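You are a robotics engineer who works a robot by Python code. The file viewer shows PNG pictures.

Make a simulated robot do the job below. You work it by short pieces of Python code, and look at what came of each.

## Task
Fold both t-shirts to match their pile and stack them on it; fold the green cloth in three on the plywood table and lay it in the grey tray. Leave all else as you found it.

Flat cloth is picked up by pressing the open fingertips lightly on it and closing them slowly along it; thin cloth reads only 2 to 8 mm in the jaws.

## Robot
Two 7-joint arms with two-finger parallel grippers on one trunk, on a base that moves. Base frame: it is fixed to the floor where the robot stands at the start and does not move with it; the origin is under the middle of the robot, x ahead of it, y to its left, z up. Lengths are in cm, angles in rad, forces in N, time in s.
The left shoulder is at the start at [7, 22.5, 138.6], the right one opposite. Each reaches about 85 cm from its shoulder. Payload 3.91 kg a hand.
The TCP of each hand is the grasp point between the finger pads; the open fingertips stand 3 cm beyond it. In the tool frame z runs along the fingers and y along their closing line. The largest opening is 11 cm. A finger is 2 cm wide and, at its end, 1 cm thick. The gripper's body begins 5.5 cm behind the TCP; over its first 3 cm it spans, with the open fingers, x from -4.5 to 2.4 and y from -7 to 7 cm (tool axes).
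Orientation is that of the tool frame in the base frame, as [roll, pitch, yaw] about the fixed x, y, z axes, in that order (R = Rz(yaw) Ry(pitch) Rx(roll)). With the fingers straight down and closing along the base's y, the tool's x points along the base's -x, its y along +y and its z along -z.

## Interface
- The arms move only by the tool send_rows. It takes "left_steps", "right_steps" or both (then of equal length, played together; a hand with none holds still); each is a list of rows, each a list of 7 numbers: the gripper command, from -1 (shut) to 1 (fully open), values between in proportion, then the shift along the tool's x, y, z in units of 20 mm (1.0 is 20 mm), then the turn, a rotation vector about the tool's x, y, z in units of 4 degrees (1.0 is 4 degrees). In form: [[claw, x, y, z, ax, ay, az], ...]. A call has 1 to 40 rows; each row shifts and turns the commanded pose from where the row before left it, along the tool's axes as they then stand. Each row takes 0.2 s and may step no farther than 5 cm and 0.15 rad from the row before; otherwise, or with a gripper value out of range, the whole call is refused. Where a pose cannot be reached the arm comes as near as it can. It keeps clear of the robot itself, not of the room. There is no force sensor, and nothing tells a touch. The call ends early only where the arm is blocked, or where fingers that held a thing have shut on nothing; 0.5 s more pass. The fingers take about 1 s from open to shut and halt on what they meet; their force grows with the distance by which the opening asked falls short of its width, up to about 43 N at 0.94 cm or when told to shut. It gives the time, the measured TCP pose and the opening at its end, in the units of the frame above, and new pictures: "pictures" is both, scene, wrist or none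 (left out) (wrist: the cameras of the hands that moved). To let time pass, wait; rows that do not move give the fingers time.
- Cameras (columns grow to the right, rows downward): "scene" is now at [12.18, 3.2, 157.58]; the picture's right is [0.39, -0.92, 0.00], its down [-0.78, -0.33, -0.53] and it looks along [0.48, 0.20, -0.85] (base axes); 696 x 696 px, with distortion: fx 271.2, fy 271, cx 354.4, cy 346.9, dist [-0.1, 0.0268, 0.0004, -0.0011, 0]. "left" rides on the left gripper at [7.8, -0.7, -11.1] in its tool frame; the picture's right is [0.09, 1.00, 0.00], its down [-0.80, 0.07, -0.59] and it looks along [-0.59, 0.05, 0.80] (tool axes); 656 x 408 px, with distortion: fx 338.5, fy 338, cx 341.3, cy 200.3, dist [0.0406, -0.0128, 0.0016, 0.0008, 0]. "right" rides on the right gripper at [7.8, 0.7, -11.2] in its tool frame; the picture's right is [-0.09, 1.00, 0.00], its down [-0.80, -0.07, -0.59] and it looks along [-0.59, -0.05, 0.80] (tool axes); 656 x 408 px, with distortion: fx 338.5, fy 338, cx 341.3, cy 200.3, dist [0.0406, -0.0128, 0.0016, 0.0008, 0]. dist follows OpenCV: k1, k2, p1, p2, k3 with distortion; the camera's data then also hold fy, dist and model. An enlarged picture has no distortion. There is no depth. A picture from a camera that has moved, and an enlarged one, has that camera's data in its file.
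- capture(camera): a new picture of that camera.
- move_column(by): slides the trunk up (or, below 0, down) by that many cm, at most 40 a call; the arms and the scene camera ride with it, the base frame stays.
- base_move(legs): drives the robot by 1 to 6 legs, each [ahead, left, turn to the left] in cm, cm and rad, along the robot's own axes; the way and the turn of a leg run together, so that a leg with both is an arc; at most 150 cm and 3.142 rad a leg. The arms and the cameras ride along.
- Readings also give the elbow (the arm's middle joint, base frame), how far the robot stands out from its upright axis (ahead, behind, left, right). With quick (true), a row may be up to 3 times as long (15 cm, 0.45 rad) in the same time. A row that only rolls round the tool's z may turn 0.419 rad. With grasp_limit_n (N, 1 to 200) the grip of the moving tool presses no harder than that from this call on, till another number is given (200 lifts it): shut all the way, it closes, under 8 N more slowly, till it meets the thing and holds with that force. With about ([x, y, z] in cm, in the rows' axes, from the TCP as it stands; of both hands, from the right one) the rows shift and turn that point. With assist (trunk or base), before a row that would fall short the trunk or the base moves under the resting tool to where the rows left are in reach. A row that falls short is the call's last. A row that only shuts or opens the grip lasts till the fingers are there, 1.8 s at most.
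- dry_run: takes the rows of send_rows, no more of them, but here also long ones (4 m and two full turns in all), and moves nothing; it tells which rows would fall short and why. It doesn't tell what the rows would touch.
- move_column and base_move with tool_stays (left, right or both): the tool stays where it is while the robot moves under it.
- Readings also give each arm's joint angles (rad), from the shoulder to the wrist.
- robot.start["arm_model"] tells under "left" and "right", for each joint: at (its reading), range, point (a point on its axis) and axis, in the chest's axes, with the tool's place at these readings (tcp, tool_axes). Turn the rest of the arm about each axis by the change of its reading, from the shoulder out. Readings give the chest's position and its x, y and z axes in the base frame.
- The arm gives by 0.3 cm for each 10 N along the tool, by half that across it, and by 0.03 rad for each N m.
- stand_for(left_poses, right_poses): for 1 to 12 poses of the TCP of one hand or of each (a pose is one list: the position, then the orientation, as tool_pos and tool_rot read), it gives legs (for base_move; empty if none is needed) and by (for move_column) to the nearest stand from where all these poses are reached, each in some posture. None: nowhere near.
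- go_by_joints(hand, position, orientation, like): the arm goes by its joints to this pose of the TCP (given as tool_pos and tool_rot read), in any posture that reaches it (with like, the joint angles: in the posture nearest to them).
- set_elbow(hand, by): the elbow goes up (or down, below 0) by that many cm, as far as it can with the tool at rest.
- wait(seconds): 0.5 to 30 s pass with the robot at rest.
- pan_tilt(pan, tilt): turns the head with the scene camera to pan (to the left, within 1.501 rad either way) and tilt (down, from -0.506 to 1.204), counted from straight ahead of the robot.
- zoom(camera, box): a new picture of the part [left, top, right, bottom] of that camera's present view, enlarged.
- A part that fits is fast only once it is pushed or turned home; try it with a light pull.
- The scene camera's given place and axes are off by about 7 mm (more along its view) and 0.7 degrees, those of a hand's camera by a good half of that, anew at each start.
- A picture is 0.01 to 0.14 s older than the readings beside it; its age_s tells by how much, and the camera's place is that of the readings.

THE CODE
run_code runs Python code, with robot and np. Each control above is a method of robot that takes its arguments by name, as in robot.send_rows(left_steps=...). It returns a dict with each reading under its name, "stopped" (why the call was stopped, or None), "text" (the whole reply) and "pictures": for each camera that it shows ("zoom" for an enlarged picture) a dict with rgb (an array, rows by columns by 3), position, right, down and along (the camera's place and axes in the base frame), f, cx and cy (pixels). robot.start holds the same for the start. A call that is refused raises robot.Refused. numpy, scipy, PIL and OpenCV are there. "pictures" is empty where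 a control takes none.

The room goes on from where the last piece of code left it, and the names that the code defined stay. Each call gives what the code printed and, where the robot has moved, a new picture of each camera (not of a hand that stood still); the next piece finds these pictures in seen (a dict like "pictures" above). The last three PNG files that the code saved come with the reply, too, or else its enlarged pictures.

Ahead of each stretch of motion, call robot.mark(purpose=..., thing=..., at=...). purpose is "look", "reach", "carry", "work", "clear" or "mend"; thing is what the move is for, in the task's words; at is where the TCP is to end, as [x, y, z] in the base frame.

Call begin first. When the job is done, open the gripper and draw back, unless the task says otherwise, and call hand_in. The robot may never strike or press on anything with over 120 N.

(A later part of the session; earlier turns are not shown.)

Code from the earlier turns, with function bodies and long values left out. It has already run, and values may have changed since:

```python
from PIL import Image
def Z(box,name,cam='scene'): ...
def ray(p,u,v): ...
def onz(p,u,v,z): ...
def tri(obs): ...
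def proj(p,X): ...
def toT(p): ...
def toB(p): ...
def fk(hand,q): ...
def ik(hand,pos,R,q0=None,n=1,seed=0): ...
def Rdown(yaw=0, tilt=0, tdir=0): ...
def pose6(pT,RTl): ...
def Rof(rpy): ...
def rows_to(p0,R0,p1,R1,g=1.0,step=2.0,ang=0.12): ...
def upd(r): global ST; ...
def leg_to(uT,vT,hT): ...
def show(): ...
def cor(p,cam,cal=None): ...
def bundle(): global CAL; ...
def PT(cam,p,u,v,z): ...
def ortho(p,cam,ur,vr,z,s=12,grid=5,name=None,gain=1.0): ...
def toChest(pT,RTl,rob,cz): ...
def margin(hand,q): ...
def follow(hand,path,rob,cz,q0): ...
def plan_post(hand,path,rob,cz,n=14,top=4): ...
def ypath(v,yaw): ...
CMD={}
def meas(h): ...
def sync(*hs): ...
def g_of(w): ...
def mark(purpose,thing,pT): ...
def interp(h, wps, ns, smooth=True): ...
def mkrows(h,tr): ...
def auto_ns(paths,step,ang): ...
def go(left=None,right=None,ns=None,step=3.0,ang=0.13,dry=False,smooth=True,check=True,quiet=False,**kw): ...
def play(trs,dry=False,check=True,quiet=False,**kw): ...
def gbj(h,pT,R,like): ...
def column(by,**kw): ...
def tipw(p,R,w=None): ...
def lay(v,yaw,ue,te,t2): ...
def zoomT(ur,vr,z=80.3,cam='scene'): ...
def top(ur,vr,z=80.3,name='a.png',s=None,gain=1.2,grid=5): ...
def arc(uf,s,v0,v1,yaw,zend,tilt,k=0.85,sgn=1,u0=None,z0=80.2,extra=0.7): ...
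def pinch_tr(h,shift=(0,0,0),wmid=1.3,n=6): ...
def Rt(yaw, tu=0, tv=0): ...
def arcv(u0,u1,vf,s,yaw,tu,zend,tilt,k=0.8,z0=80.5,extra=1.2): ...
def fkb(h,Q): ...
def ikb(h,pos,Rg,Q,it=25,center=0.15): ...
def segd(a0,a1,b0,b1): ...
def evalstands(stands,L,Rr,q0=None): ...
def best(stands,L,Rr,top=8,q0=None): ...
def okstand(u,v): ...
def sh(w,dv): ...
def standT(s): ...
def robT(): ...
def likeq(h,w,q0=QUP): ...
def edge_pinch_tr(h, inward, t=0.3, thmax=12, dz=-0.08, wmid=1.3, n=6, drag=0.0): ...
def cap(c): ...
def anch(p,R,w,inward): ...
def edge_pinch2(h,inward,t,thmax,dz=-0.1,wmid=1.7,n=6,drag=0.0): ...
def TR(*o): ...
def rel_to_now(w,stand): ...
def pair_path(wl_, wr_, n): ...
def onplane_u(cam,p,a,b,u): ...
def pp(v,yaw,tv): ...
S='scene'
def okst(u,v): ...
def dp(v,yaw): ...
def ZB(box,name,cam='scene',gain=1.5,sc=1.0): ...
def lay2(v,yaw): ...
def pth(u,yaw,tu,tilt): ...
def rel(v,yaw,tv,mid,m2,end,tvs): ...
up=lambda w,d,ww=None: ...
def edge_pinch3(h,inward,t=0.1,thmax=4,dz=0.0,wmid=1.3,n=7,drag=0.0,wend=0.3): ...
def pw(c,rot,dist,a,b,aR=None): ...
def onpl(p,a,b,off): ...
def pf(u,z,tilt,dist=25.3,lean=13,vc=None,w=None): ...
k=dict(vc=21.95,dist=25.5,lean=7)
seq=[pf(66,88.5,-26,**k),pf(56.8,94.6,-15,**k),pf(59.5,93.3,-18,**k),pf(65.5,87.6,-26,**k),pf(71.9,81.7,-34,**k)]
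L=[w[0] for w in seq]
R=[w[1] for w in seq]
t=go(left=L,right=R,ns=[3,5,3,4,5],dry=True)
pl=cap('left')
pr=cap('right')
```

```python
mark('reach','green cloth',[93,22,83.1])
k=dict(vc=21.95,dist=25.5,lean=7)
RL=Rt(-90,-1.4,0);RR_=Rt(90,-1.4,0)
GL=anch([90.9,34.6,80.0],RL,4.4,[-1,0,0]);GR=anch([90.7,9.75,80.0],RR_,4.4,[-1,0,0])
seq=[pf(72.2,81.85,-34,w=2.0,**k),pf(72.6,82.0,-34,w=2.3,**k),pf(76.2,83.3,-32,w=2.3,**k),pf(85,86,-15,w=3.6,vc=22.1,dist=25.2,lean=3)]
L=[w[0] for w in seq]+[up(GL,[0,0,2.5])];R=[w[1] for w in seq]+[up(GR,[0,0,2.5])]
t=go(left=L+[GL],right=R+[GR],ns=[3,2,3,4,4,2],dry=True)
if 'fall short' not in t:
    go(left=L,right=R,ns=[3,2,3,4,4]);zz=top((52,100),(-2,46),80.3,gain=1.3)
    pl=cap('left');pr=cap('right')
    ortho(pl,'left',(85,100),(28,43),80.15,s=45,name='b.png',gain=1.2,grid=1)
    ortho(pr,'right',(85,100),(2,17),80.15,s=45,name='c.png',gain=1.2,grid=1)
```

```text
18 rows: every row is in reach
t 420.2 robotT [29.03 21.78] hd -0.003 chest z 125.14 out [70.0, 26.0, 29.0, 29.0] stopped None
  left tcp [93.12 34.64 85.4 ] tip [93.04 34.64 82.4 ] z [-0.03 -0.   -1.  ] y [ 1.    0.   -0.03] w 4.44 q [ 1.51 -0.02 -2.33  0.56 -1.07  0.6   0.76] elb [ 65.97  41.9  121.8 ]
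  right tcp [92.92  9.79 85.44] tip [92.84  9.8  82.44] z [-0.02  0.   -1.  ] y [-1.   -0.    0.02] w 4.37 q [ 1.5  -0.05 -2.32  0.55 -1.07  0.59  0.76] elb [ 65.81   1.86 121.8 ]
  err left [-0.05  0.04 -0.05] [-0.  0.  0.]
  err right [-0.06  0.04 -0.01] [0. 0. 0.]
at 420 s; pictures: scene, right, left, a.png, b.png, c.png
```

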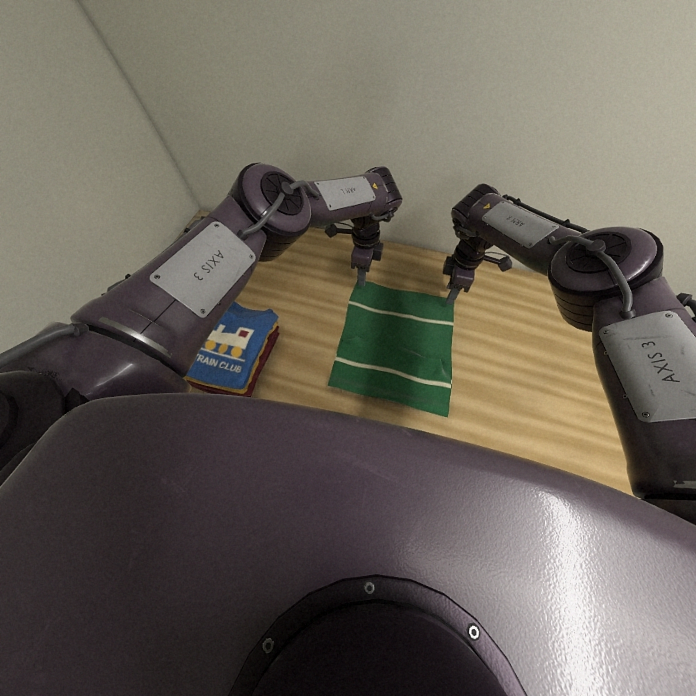

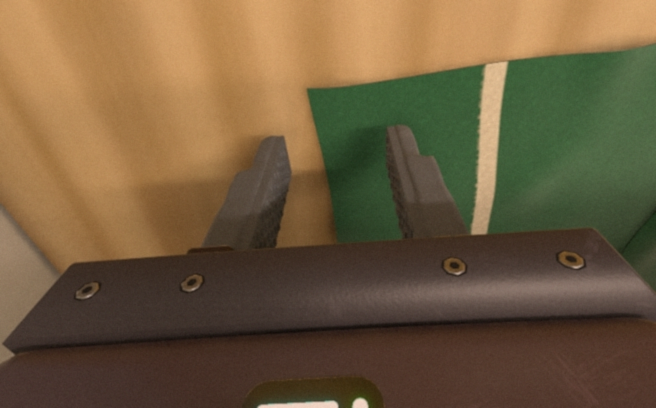

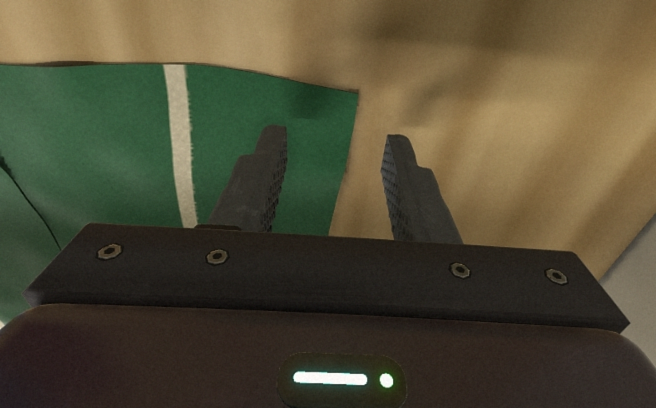

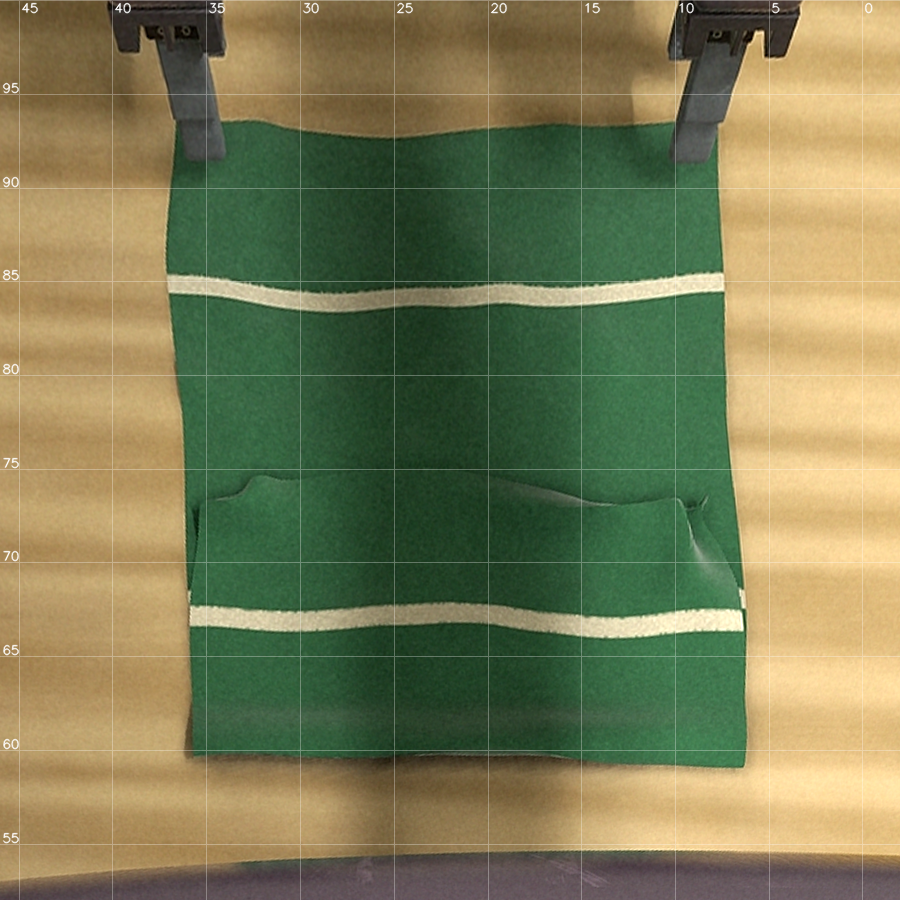

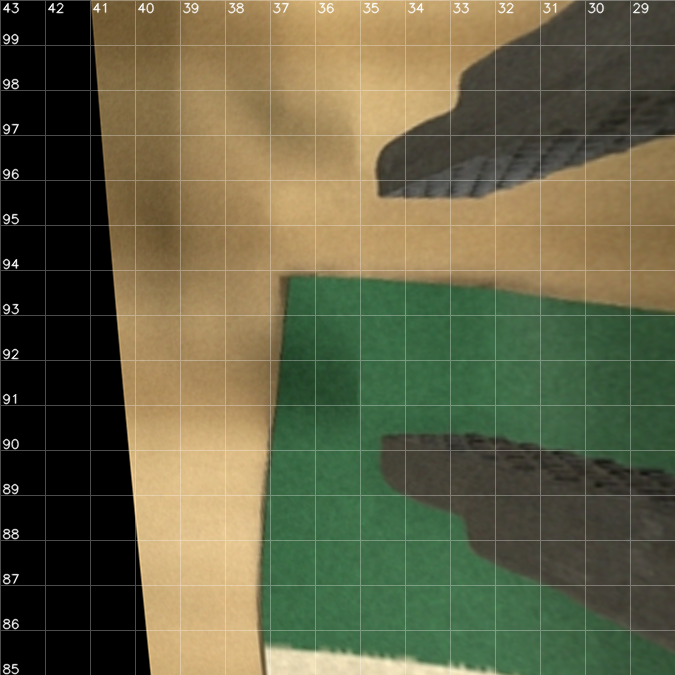

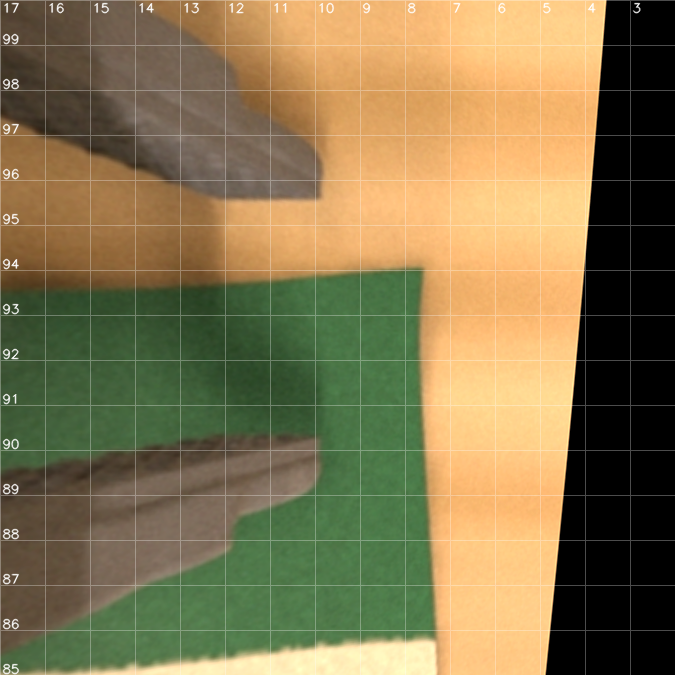

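```python
za=ZB([400,335,465,400],'a.png','scene',2.0,1.3)
zb_=ZB([322,310,387,375],'b.png','scene',2.0,1.3)
zl=ZB([0,110,160,270],'c.png','left',2.0,1.3)
```

```text
at 420 s; pictures: a.png, b.png, c.png
```

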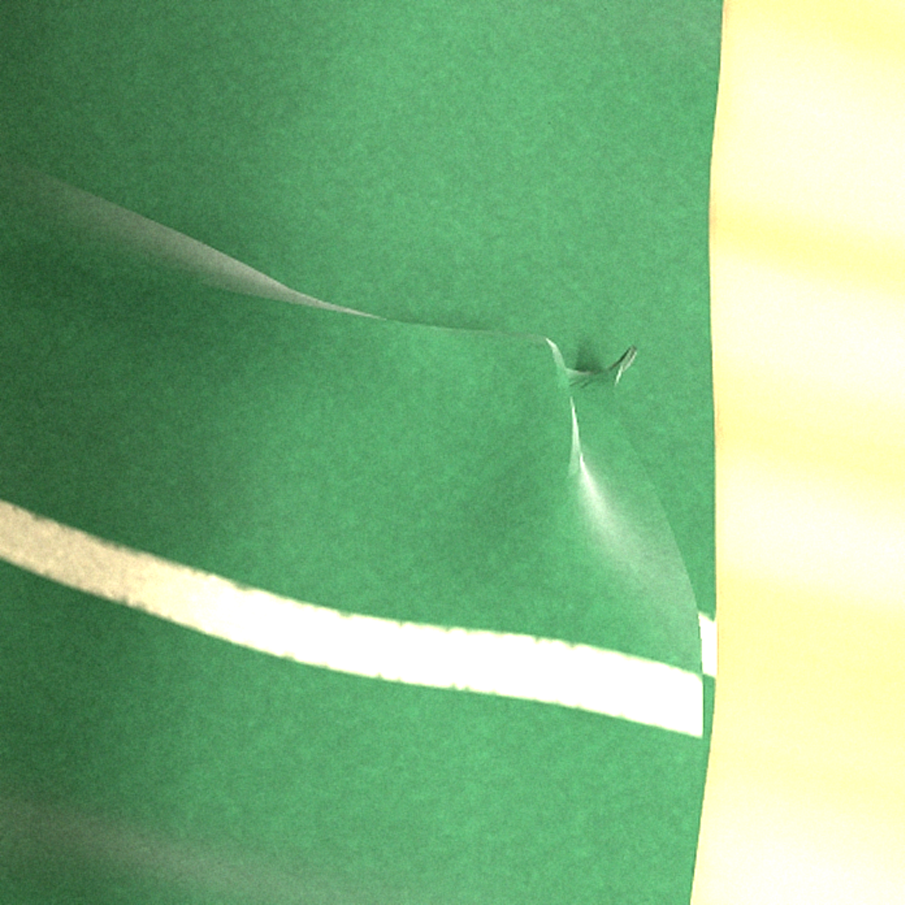

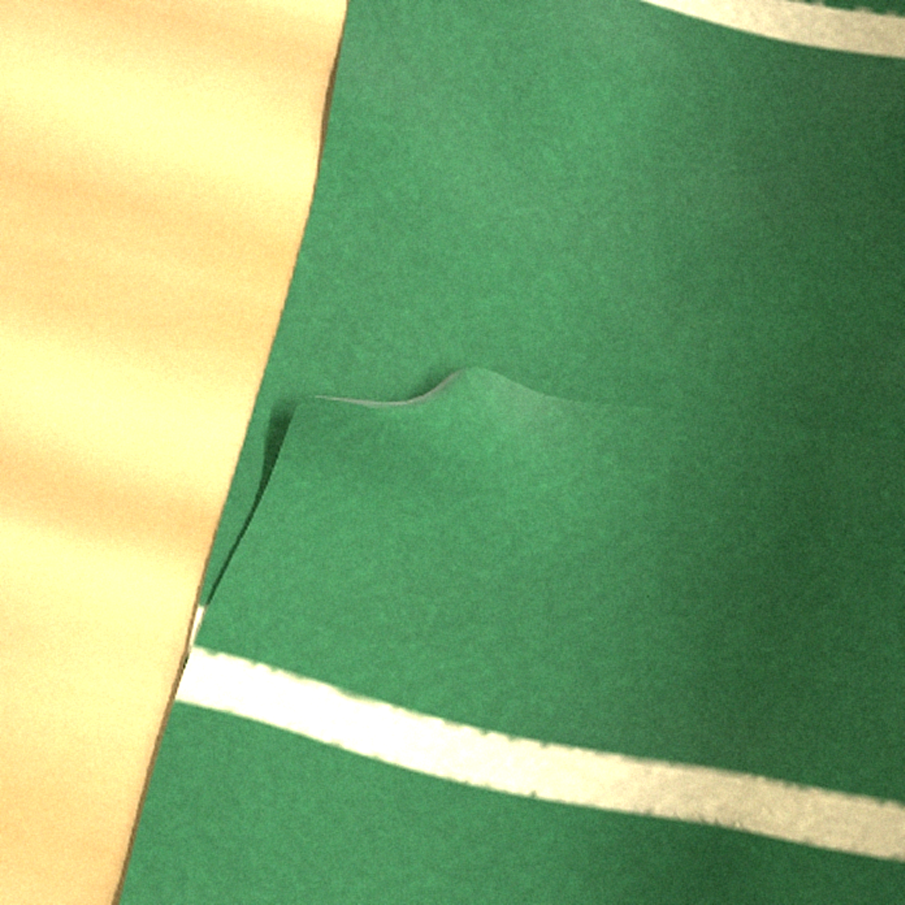

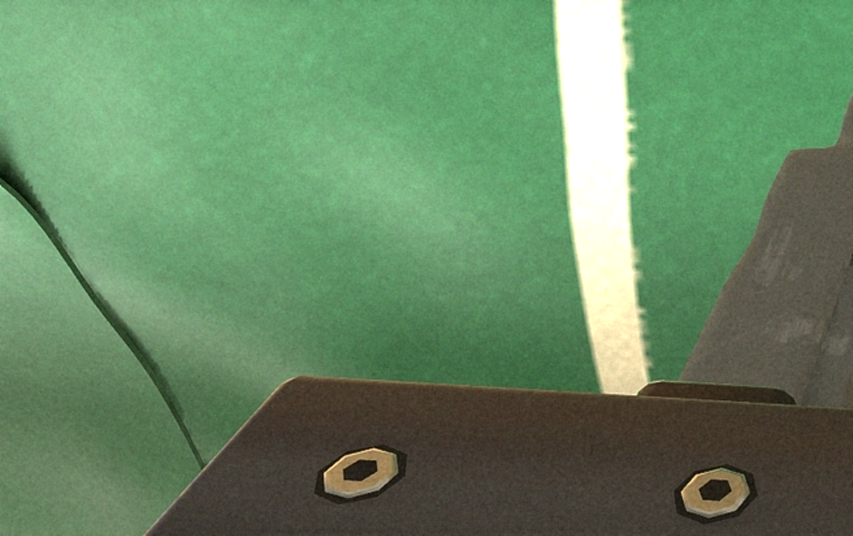

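```python
zr=ZB([540,150,656,290],'a.png','right',2.4,1.2)
zl=ZB([0,90,116,290],'b.png','left',2.2,1.2)
```

```text
at 420 s; pictures: a.png, b.png
```

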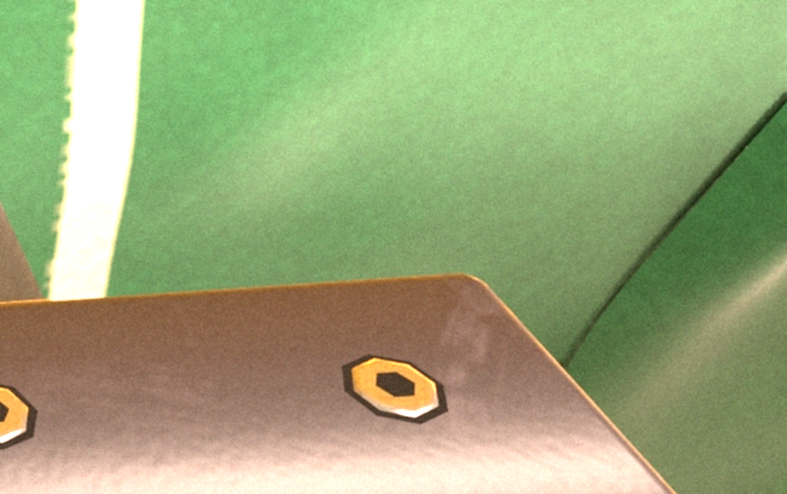

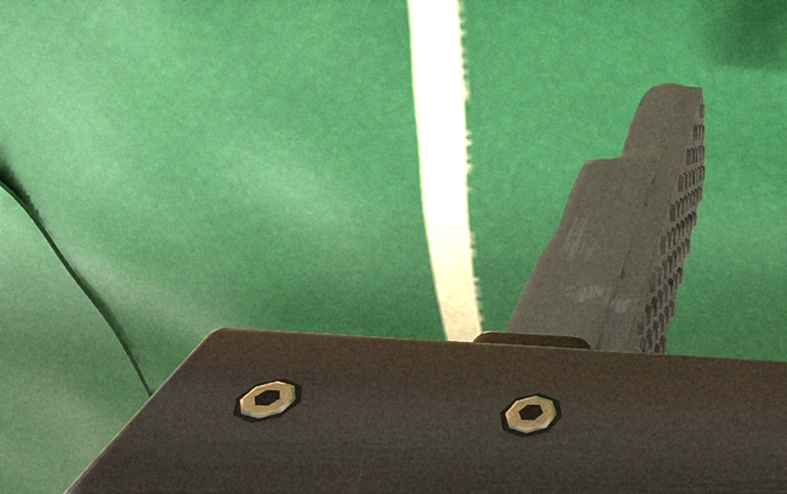

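```python
for a,b in ((787,92),(680,215),(570,362)): print('edge',PT('right',zr,a/1.2,b/1.2,80.3).round(1))
for z in (80.5,81,81.5,82,82.5):
    print(z,'crest R',PT('right',zr,785/1.2,262/1.2,z).round(1),PT('right',zr,680/1.2,345/1.2,z).round(1),' scene',PT(S,za,380/1.3,317/1.3,z).round(1),PT(S,za,545/1.3,338/1.3,z).round(1),PT(S,za,250/1.3,285/1.3,z).round(1))
for a,b in ((0,180),(90,290),(150,392)): print('edgeL',PT('left',zl,a/1.2,b/1.2,80.4).round(1))
```

```text
edge [73.7 14.6 80.3]
edge [74.3 17.  80.3]
edge [74.8 20.5 80.3]
80.5 crest R [72.2 18.1 80.5] [73.1 20.1 80.5]  scene [73.  13.  80.5] [73.3  9.9 80.5] [73.  15.5 80.5]
81 crest R [72.8 17.7 81. ] [73.7 19.5 81. ]  scene [72.7 13.1 81. ] [73.1 10.1 81. ] [72.8 15.5 81. ]
81.5 crest R [73.4 17.2 81.5] [74.4 19.  81.5]  scene [72.5 13.2 81.5] [72.8 10.2 81.5] [72.5 15.6 81.5]
82 crest R [74.1 16.7 82. ] [75.  18.4 82. ]  scene [72.2 13.2 82. ] [72.6 10.3 82. ] [72.3 15.6 82. ]
82.5 crest R [74.7 16.2 82.5] [75.6 17.8 82.5]  scene [72.  13.3 82.5] [72.3 10.4 82.5] [72.  15.7 82.5]
edgeL [74.5 30.8 80.4]
edgeL [75.2 27.7 80.4]
edgeL [75.3 24.2 80.4]
at 420 s; pictures: none, as the robot has not moved
```

```python
GL=anch([90.95,34.8,79.96],RL,4.4,[-1,0,0]);GR=anch([91.0,9.6,79.96],RR_,4.4,[-1,0,0])
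go(left=[up(GL,[0,0,.8]),GL],right=[up(GR,[0,0,.8]),GR],ns=[2,2])
e=[meas(h)[0][2]-CMD[h][0][2] for h in('left','right')];print(e)
if min(e)>0.08:
    mark('work','green cloth',[91.4,22,83])
    play({'left':edge_pinch3('left',[-1,0,0],t=0.12,thmax=4.5,drag=0.3,n=8),'right':edge_pinch3('right',[-1,0,0],t=0.12,thmax=4.5,drag=0.3,n=8)})
    ZB([240,50,440,200],'a.png','left',2.0,1.2);ZB([240,50,440,200],'b.png','right',2.0,1.2)
```

```text
t 421.1 robotT [29.04 21.77] hd -0.003 chest z 125.16 out [70.0, 26.0, 29.0, 29.0] stopped None
  left tcp [93.24 34.91 83.08] tip [93.16 34.91 80.08] z [-0.03 -0.   -1.  ] y [ 1.    0.   -0.03] w 4.44 q [ 1.43 -0.07 -2.4   0.44 -1.02  0.66  0.76] elb [ 65.52  40.57 119.6 ]
  right tcp [93.27  9.58 83.07] tip [93.2   9.59 80.07] z [-0.02  0.   -1.  ] y [-1.   -0.    0.02] w 4.35 q [ 1.42 -0.12 -2.43  0.39 -1.01  0.69  0.77] elb [ 65.14   3.88 119.1 ]
  err left [0.02 0.11 0.17] [-0.  0.  0.]
  err right [ 0.   -0.02  0.16] [0. 0. 0.]
[np.float64(0.17464632259229518), np.float64(0.16464632259229006)]
t 424.1 robotT [29.04 21.77] hd -0.003 chest z 125.13 out [70.0, 26.0, 29.0, 29.0] stopped None
  left tcp [91.7  34.81 83.12] tip [91.45 34.81 80.13] z [-0.08 -0.   -1.  ] y [ 1.    0.   -0.08] w 0.2 q [ 1.44 -0.06 -2.38  0.47 -1.07  0.67  0.73] elb [ 65.63  40.84 119.9 ]
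  right tcp [91.66  9.74 83.1 ] tip [91.43  9.74 80.11] z [-0.08 -0.   -1.  ] y [-1.   -0.    0.08] w 0.21 q [ 1.44 -0.1  -2.42  0.46 -1.05  0.7   0.78] elb [ 65.35   3.35 119.8 ]
  err left [0.06 0.01 0.18] [-0.  0.  0.]
  err right [-0.03  0.14  0.16] [ 0. -0.  0.]
at 424 s; pictures: scene, right, left, a.png, b.png
```

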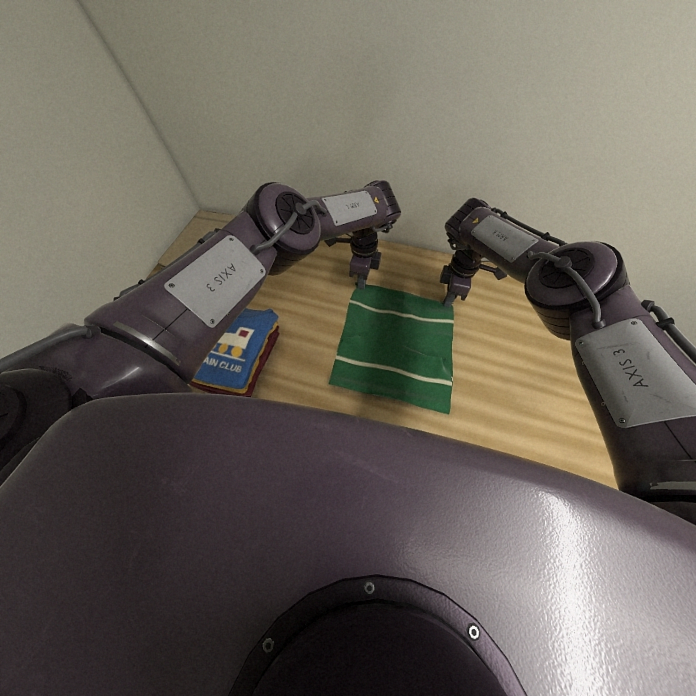

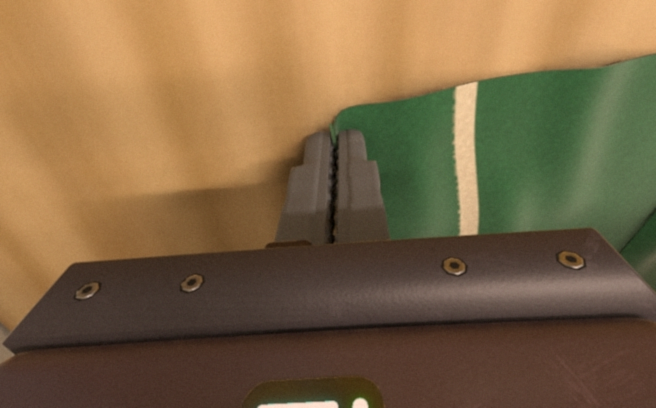

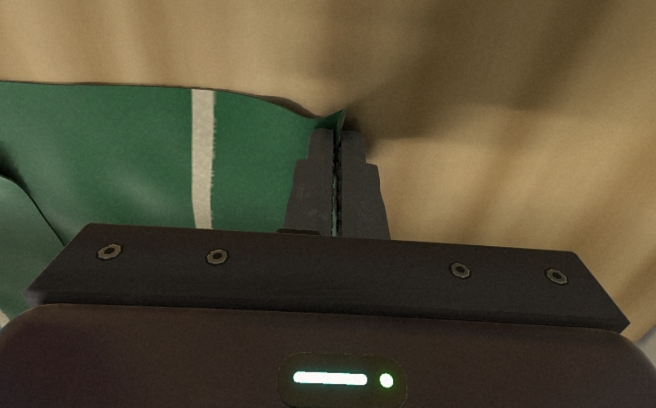

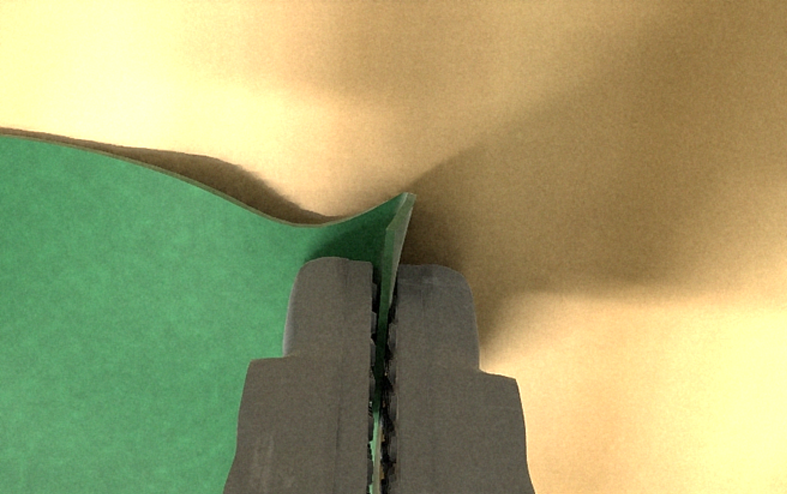

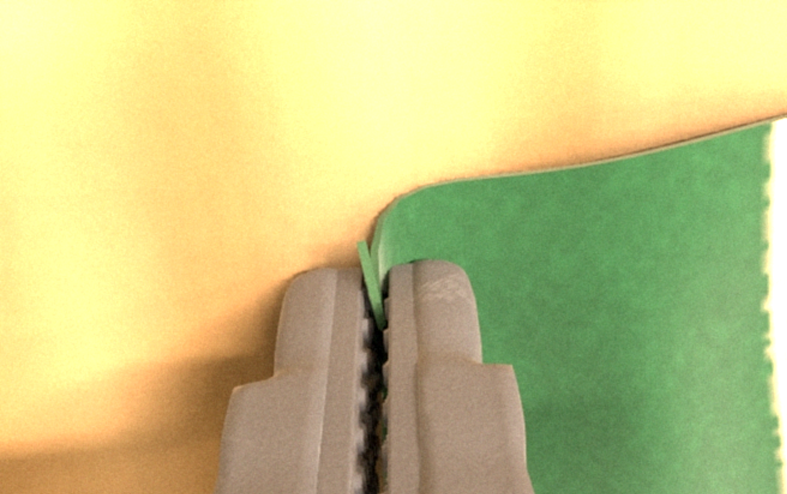

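```python
zz=top((52,100),(-2,46),80.3,gain=1.3)
pl=cap('left');pr=cap('right')
print(PT('left',pl,203,92,80.15),PT('left',pl,202,200,80.15),PT('right',pr,466,84,80.15),PT('right',pr,467,200,80.15))
k=dict(dist=25.1,lean=0)
seq=[pf(90.2,82,-2,vc=22.25,**k),pf(84,87.6,3,vc=22.1,**k),pf(77.5,92.8,12,vc=21.75,**k),pf(70.5,88.2,24,vc=21.4,**k),pf(64.0,82.0,35,vc=21.1,**k)]
t=go(left=[w[0] for w in seq],right=[w[1] for w in seq],ns=[2,4,4,4,5],dry=True)
```

```text
[85.54 36.83 80.15] [84.54 30.88 80.15] [85.84  7.38 80.15] [84.97 13.47 80.15]
19 rows: every row is in reach
at 424 s; pictures: scene, a.png
```

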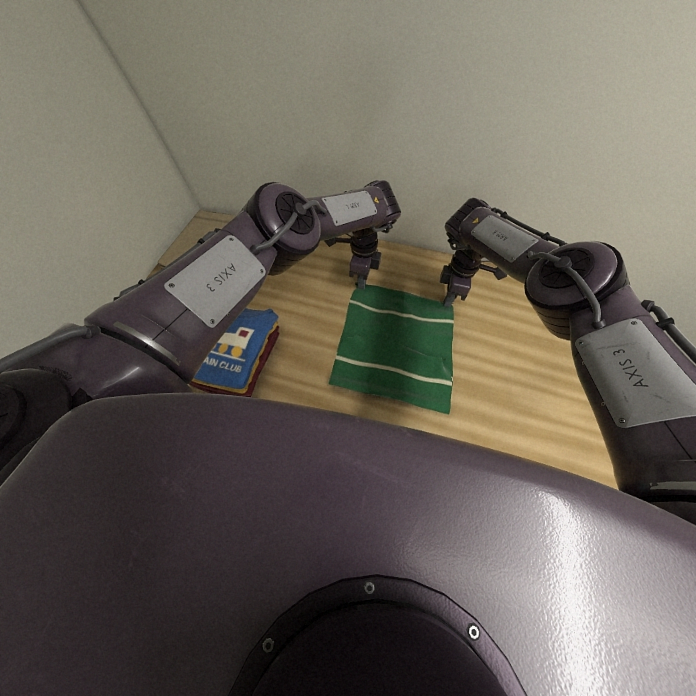

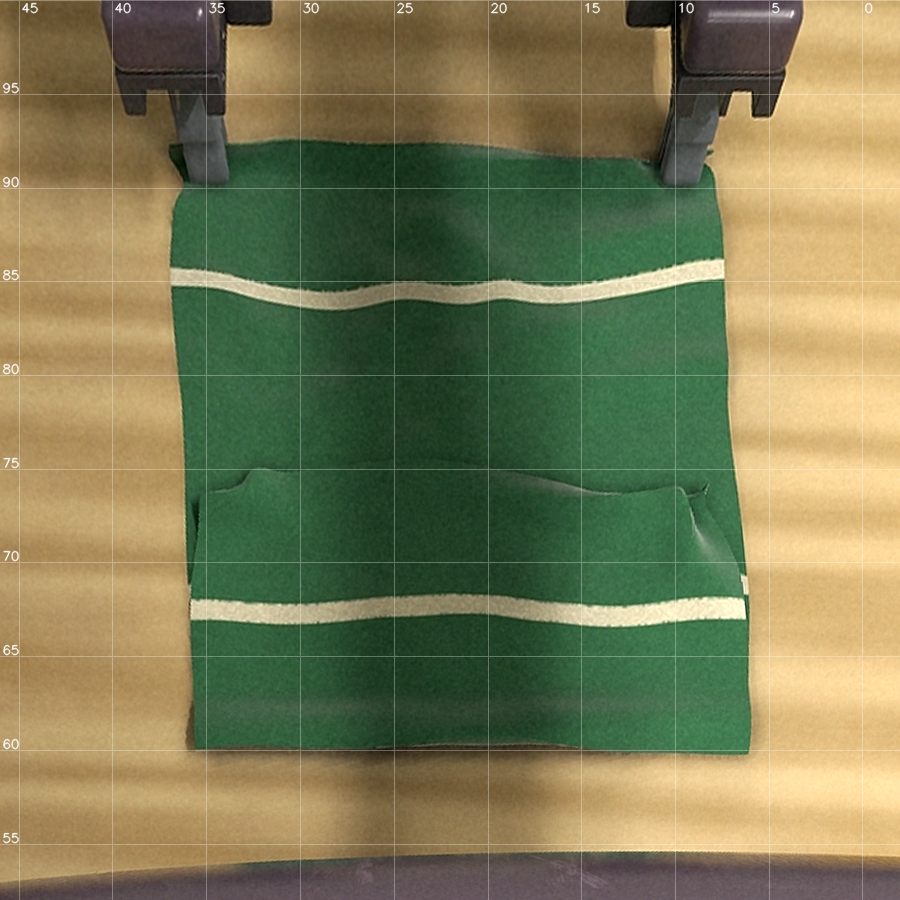

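```python
seq=[pf(90.2,82,-2,vc=22.25,**k),pf(84,87.6,3,vc=22.1,**k),pf(77.5,92.9,12,vc=21.7,**k),pf(70.8,88.2,24,vc=21.3,**k),pf(64.1,81.9,36,vc=21.0,**k)]
L=[w[0] for w in seq];R=[w[1] for w in seq]
mark('work','green cloth',[62.3,21,84.3])
t=go(left=L,right=R,ns=[2,4,4,4,5],dry=True)
if 'fall short' not in t:
    go(left=L,right=R,ns=[2,4,4,4,5]);zz=top((52,88),(2,42),80.6,gain=1.3)
```

```text
19 rows: every row is in reach
t 429.2 robotT [29.03 21.78] hd -0.003 chest z 124.88 out [42.0, 26.0, 41.0, 43.0] stopped None
  left tcp [62.31 33.67 84.3 ] tip [64.07 33.66 81.87] z [ 0.59 -0.   -0.81] y [ 0.81 -0.    0.59] w 0.18 q [ 1.43  0.43 -2.25  2.24 -1.23 -1.16  1.87] elb [ 63.68  55.1  119.6 ]
  right tcp [62.02  8.38 84.41] tip [63.78  8.38 81.98] z [ 0.59  0.   -0.81] y [-0.81 -0.   -0.59] w 0.21 q [ 1.44  0.5  -2.28  2.28 -1.13 -1.19  1.75] elb [ 62.76 -13.99 120.1 ]
  err left [-0.03  0.12 -0.03] [-0.  0. -0.]
  err right [-0.32 -0.07  0.08] [0. 0. 0.]
at 429 s; pictures: scene, right, left, a.png
```

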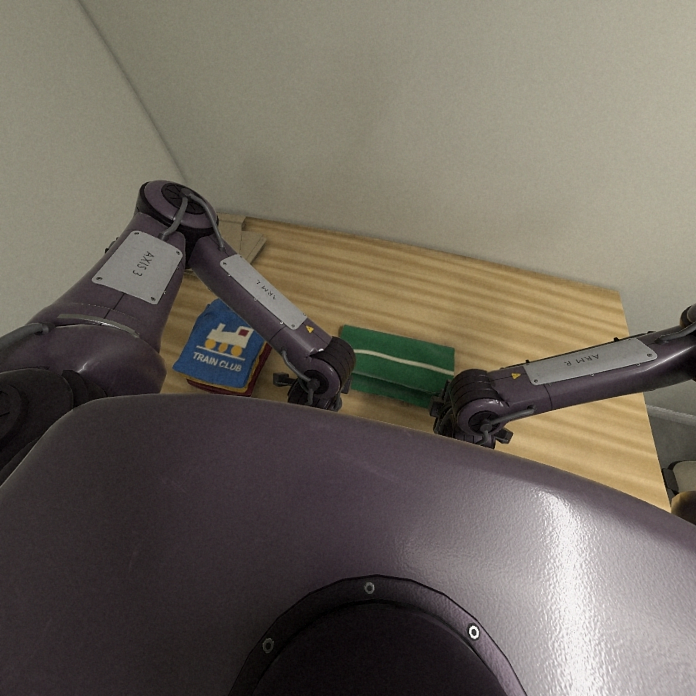

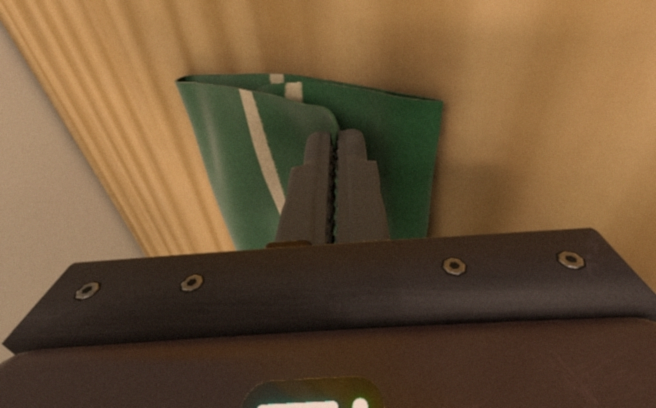

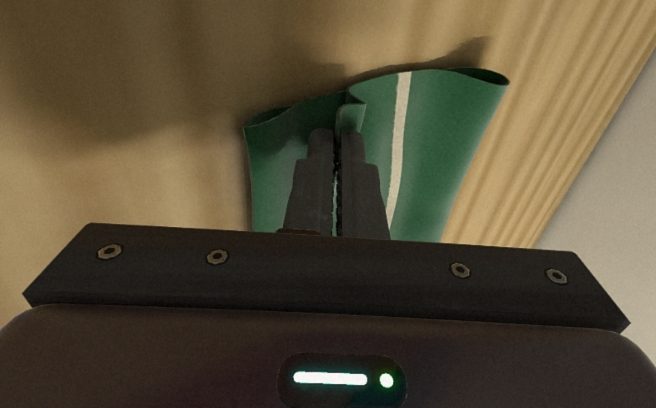

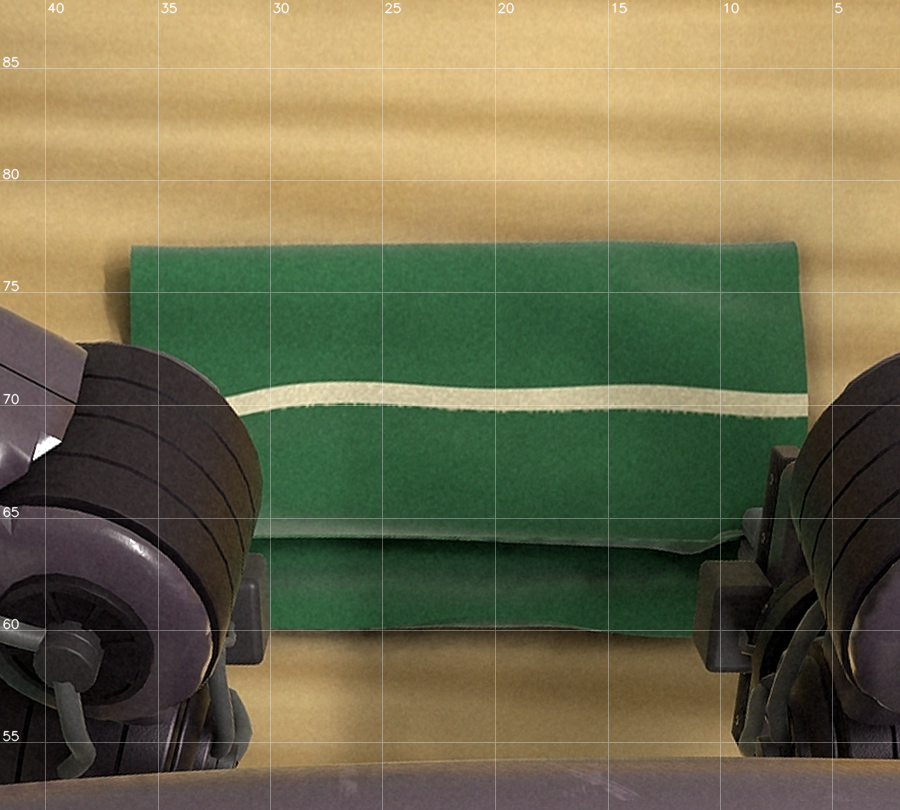

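```python
def relw(u,z,tilt,w,vl=33.55,vr=8.45):
    return anch([u,vl,z],Rt(-90,tilt,0),w,[-1,0,0]) if w>0 else tipw([u,vl,z],Rt(-90,tilt,0),0), anch([u,vr,z],Rt(90,tilt,0),w,[-1,0,0]) if w>0 else tipw([u,vr,z],Rt(90,tilt,0),0)
RL=Rt(-90,3.3,0);RR_=Rt(90,3.3,0)
GL=anch([63.9,31.3,80.2],RL,5.2,[1,0,0]);GR=anch([63.7,10.8,80.2],RR_,5.2,[1,0,0])
for tl,t2 in ((40,36),(38,30),(36,24)):
    seq=[relw(63.1,81.9,tl,0),relw(62.9,81.95,tl,1.8),relw(62.6,82.0,tl,2.0),relw(59.2,82.6,t2,2.0),relw(58.3,85,t2-14,3.6,32.6,9.4)]
    L=[w[0] for w in seq]+[up(GL,[0,0,4.5])];R=[w[1] for w in seq]+[up(GR,[0,0,4.5])]
    t=go(left=L+[GL],right=R+[GR],ns=[2,3,2,4,3,4,3],dry=True)
    if 'fall short' not in t:
        mark('clear','green cloth',[61,21,87.5])
        go(left=L,right=R,ns=[2,3,2,4,3,4]);zz=top((52,88),(2,42),80.6,gain=1.3);break
```

```text
21 rows: every row is in reach
t 435.5 robotT [29.03 21.78] hd -0.003 chest z 125.05 out [37.0, 26.0, 29.0, 29.0] stopped None
  left tcp [61.01 31.35 87.58] tip [61.18 31.34 84.58] z [ 0.06 -0.01 -1.  ] y [ 1.   -0.    0.06] w 5.22 q [-0.36 -0.13 -0.23  2.23 -0.65 -1.91 -0.78] elb [27.51 39.87 96.6 ]
  right tcp [60.94 10.76 87.58] tip [61.11 10.76 84.58] z [ 0.06 -0.   -1.  ] y [-1.    0.   -0.06] w 5.21 q [-0.35  0.04 -0.33  2.26 -0.32 -1.88 -0.96] elb [27.65 -1.26 96.2 ]
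  err left [-0.12  0.05  0.03] [-0.01  0.   -0.  ]
  err right [ 0.   -0.04  0.03] [ 0.  0. -0.]
at 436 s; pictures: scene, right, left, a.png
```

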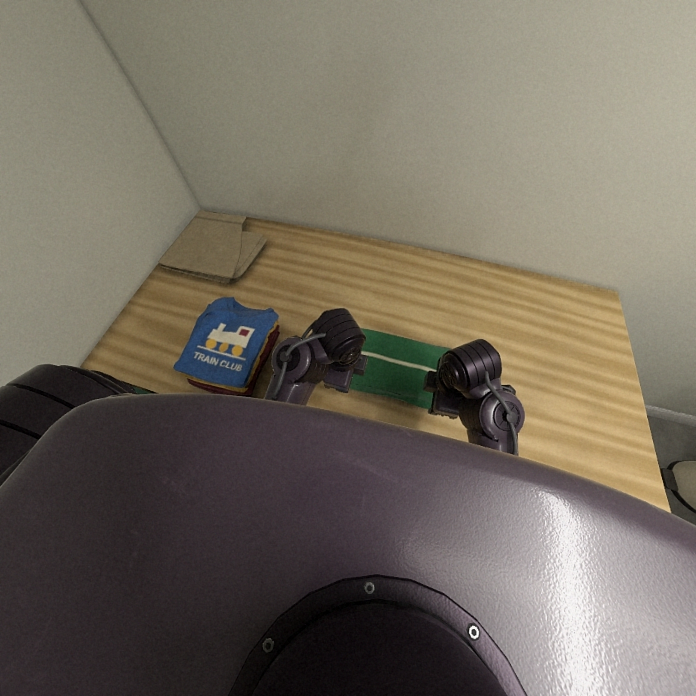

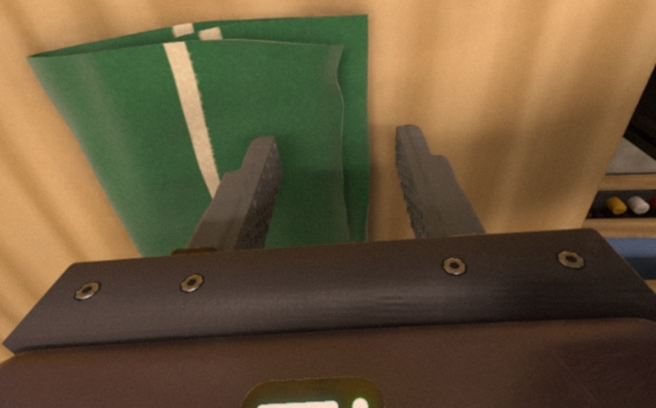

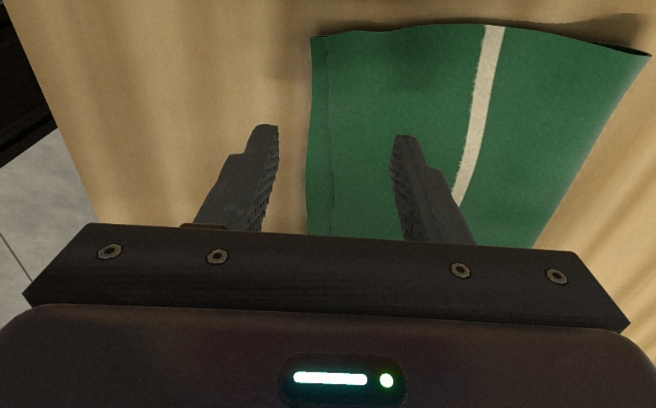

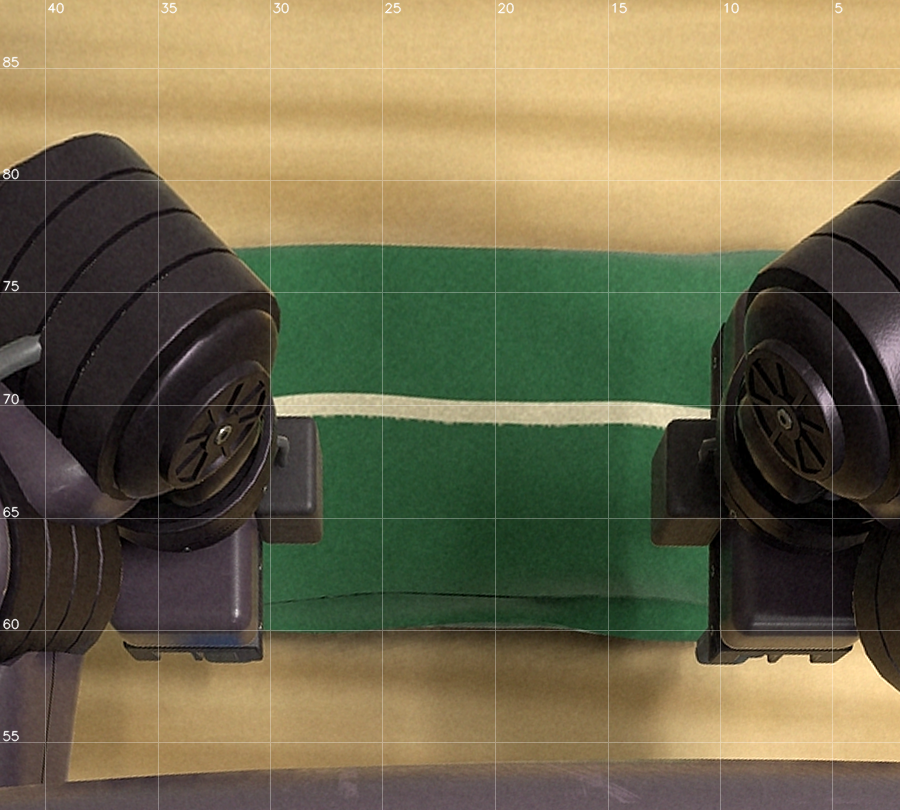

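```python
pl=cap('left');pr=cap('right')
ortho(pl,'left',(55,80),(20,40),80.7,s=34,name='b.png',gain=1.4,grid=1)
ortho(pr,'right',(55,80),(2,22),80.7,s=34,name='c.png',gain=1.4,grid=1)
```

```text
at 436 s; pictures: b.png, c.png
```

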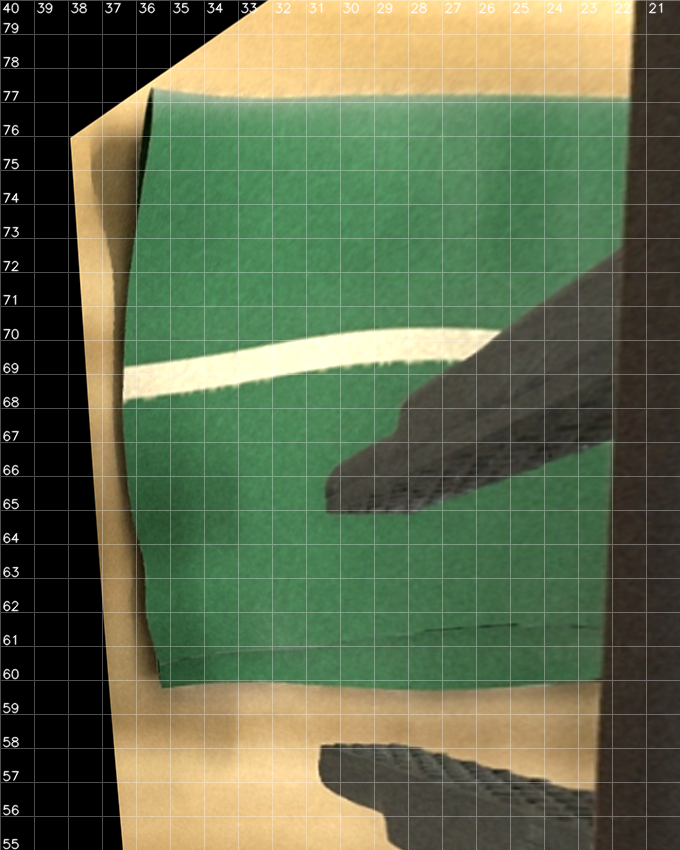

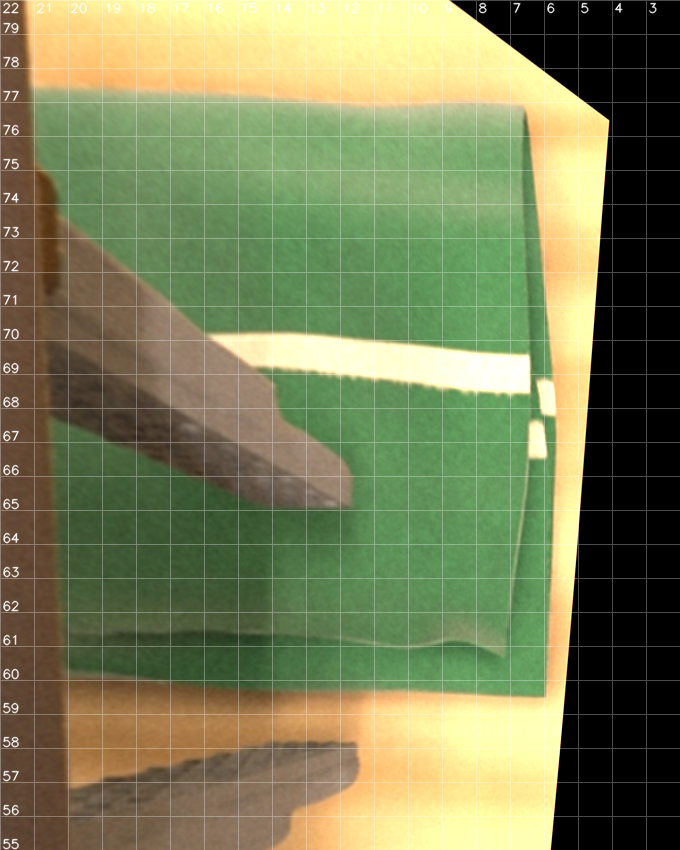

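```python
mark('reach','green cloth',[63,21,83.2])
GL=anch([63.8,31.4,80.18],RL,5.2,[1,0,0]);GR=anch([63.75,10.6,80.18],RR_,5.2,[1,0,0])
go(left=[up(GL,[0,0,1.2]),GL],right=[up(GR,[0,0,1.2]),GR],ns=[2,3])
e=[meas(h)[0][2]-CMD[h][0][2] for h in('left','right')];print(e)
if min(e)>0.08:
    kw=dict(t=0.3,thmax=10,drag=0.3,n=9,wmid=1.5,wend=0.5)
    play({'left':edge_pinch3('left',[1,0,0],**kw),'right':edge_pinch3('right',[1,0,0],**kw)})
    ZB([220,30,460,200],'a.png','left',2.0,1.2);ZB([220,30,460,200],'b.png','right',2.0,1.2)
```

```text
t 436.7 robotT [29.04 21.77] hd -0.003 chest z 125.08 out [37.0, 26.0, 28.0, 31.0] stopped None
  left tcp [60.92 31.42 83.21] tip [61.09 31.41 80.21] z [ 0.06 -0.   -1.  ] y [ 1.   -0.    0.06] w 5.24 q [-0.36 -0.03 -0.24  2.13 -0.66 -1.77 -0.71] elb [27.41 42.74 96.4 ]
  right tcp [60.97 10.57 83.22] tip [61.14 10.57 80.22] z [ 0.06 -0.   -1.  ] y [-1.    0.   -0.06] w 5.19 q [-0.36  0.09 -0.33  2.16 -0.33 -1.74 -0.92] elb [27.18 -2.91 96.4 ]
  err left [-0.11  0.02  0.18] [-0.  0. -0.]
  err right [-0.02 -0.03  0.19] [-0.  0. -0.]
[np.float64(0.1846410202527693), np.float64(0.1946410202527744)]
t 439.9 robotT [29.04 21.77] hd -0.003 chest z 125.04 out [38.0, 26.0, 31.0, 34.0] stopped None
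  left tcp [62.63 31.4  83.24] tip [63.15 31.4  80.29] z [ 0.17 -0.   -0.98] y [ 0.98 -0.    0.17] w 0.75 q [-0.32  0.11 -0.31  2.14 -0.67 -1.65 -0.58] elb [28.66 46.77 96.1 ]
  right tcp [62.65 10.68 83.34] tip [63.16 10.68 80.38] z [ 0.17 -0.   -0.99] y [-0.99  0.   -0.17] w 0.82 q [-0.33  0.19 -0.37  2.17 -0.33 -1.63 -0.83] elb [28.14 -5.8  96.5 ]
  err left [-0.1   0.    0.15] [-0. -0. -0.]
  err right [-0.03  0.08  0.25] [ 0.  0. -0.]
at 440 s; pictures: scene, right, left, a.png, b.png
```

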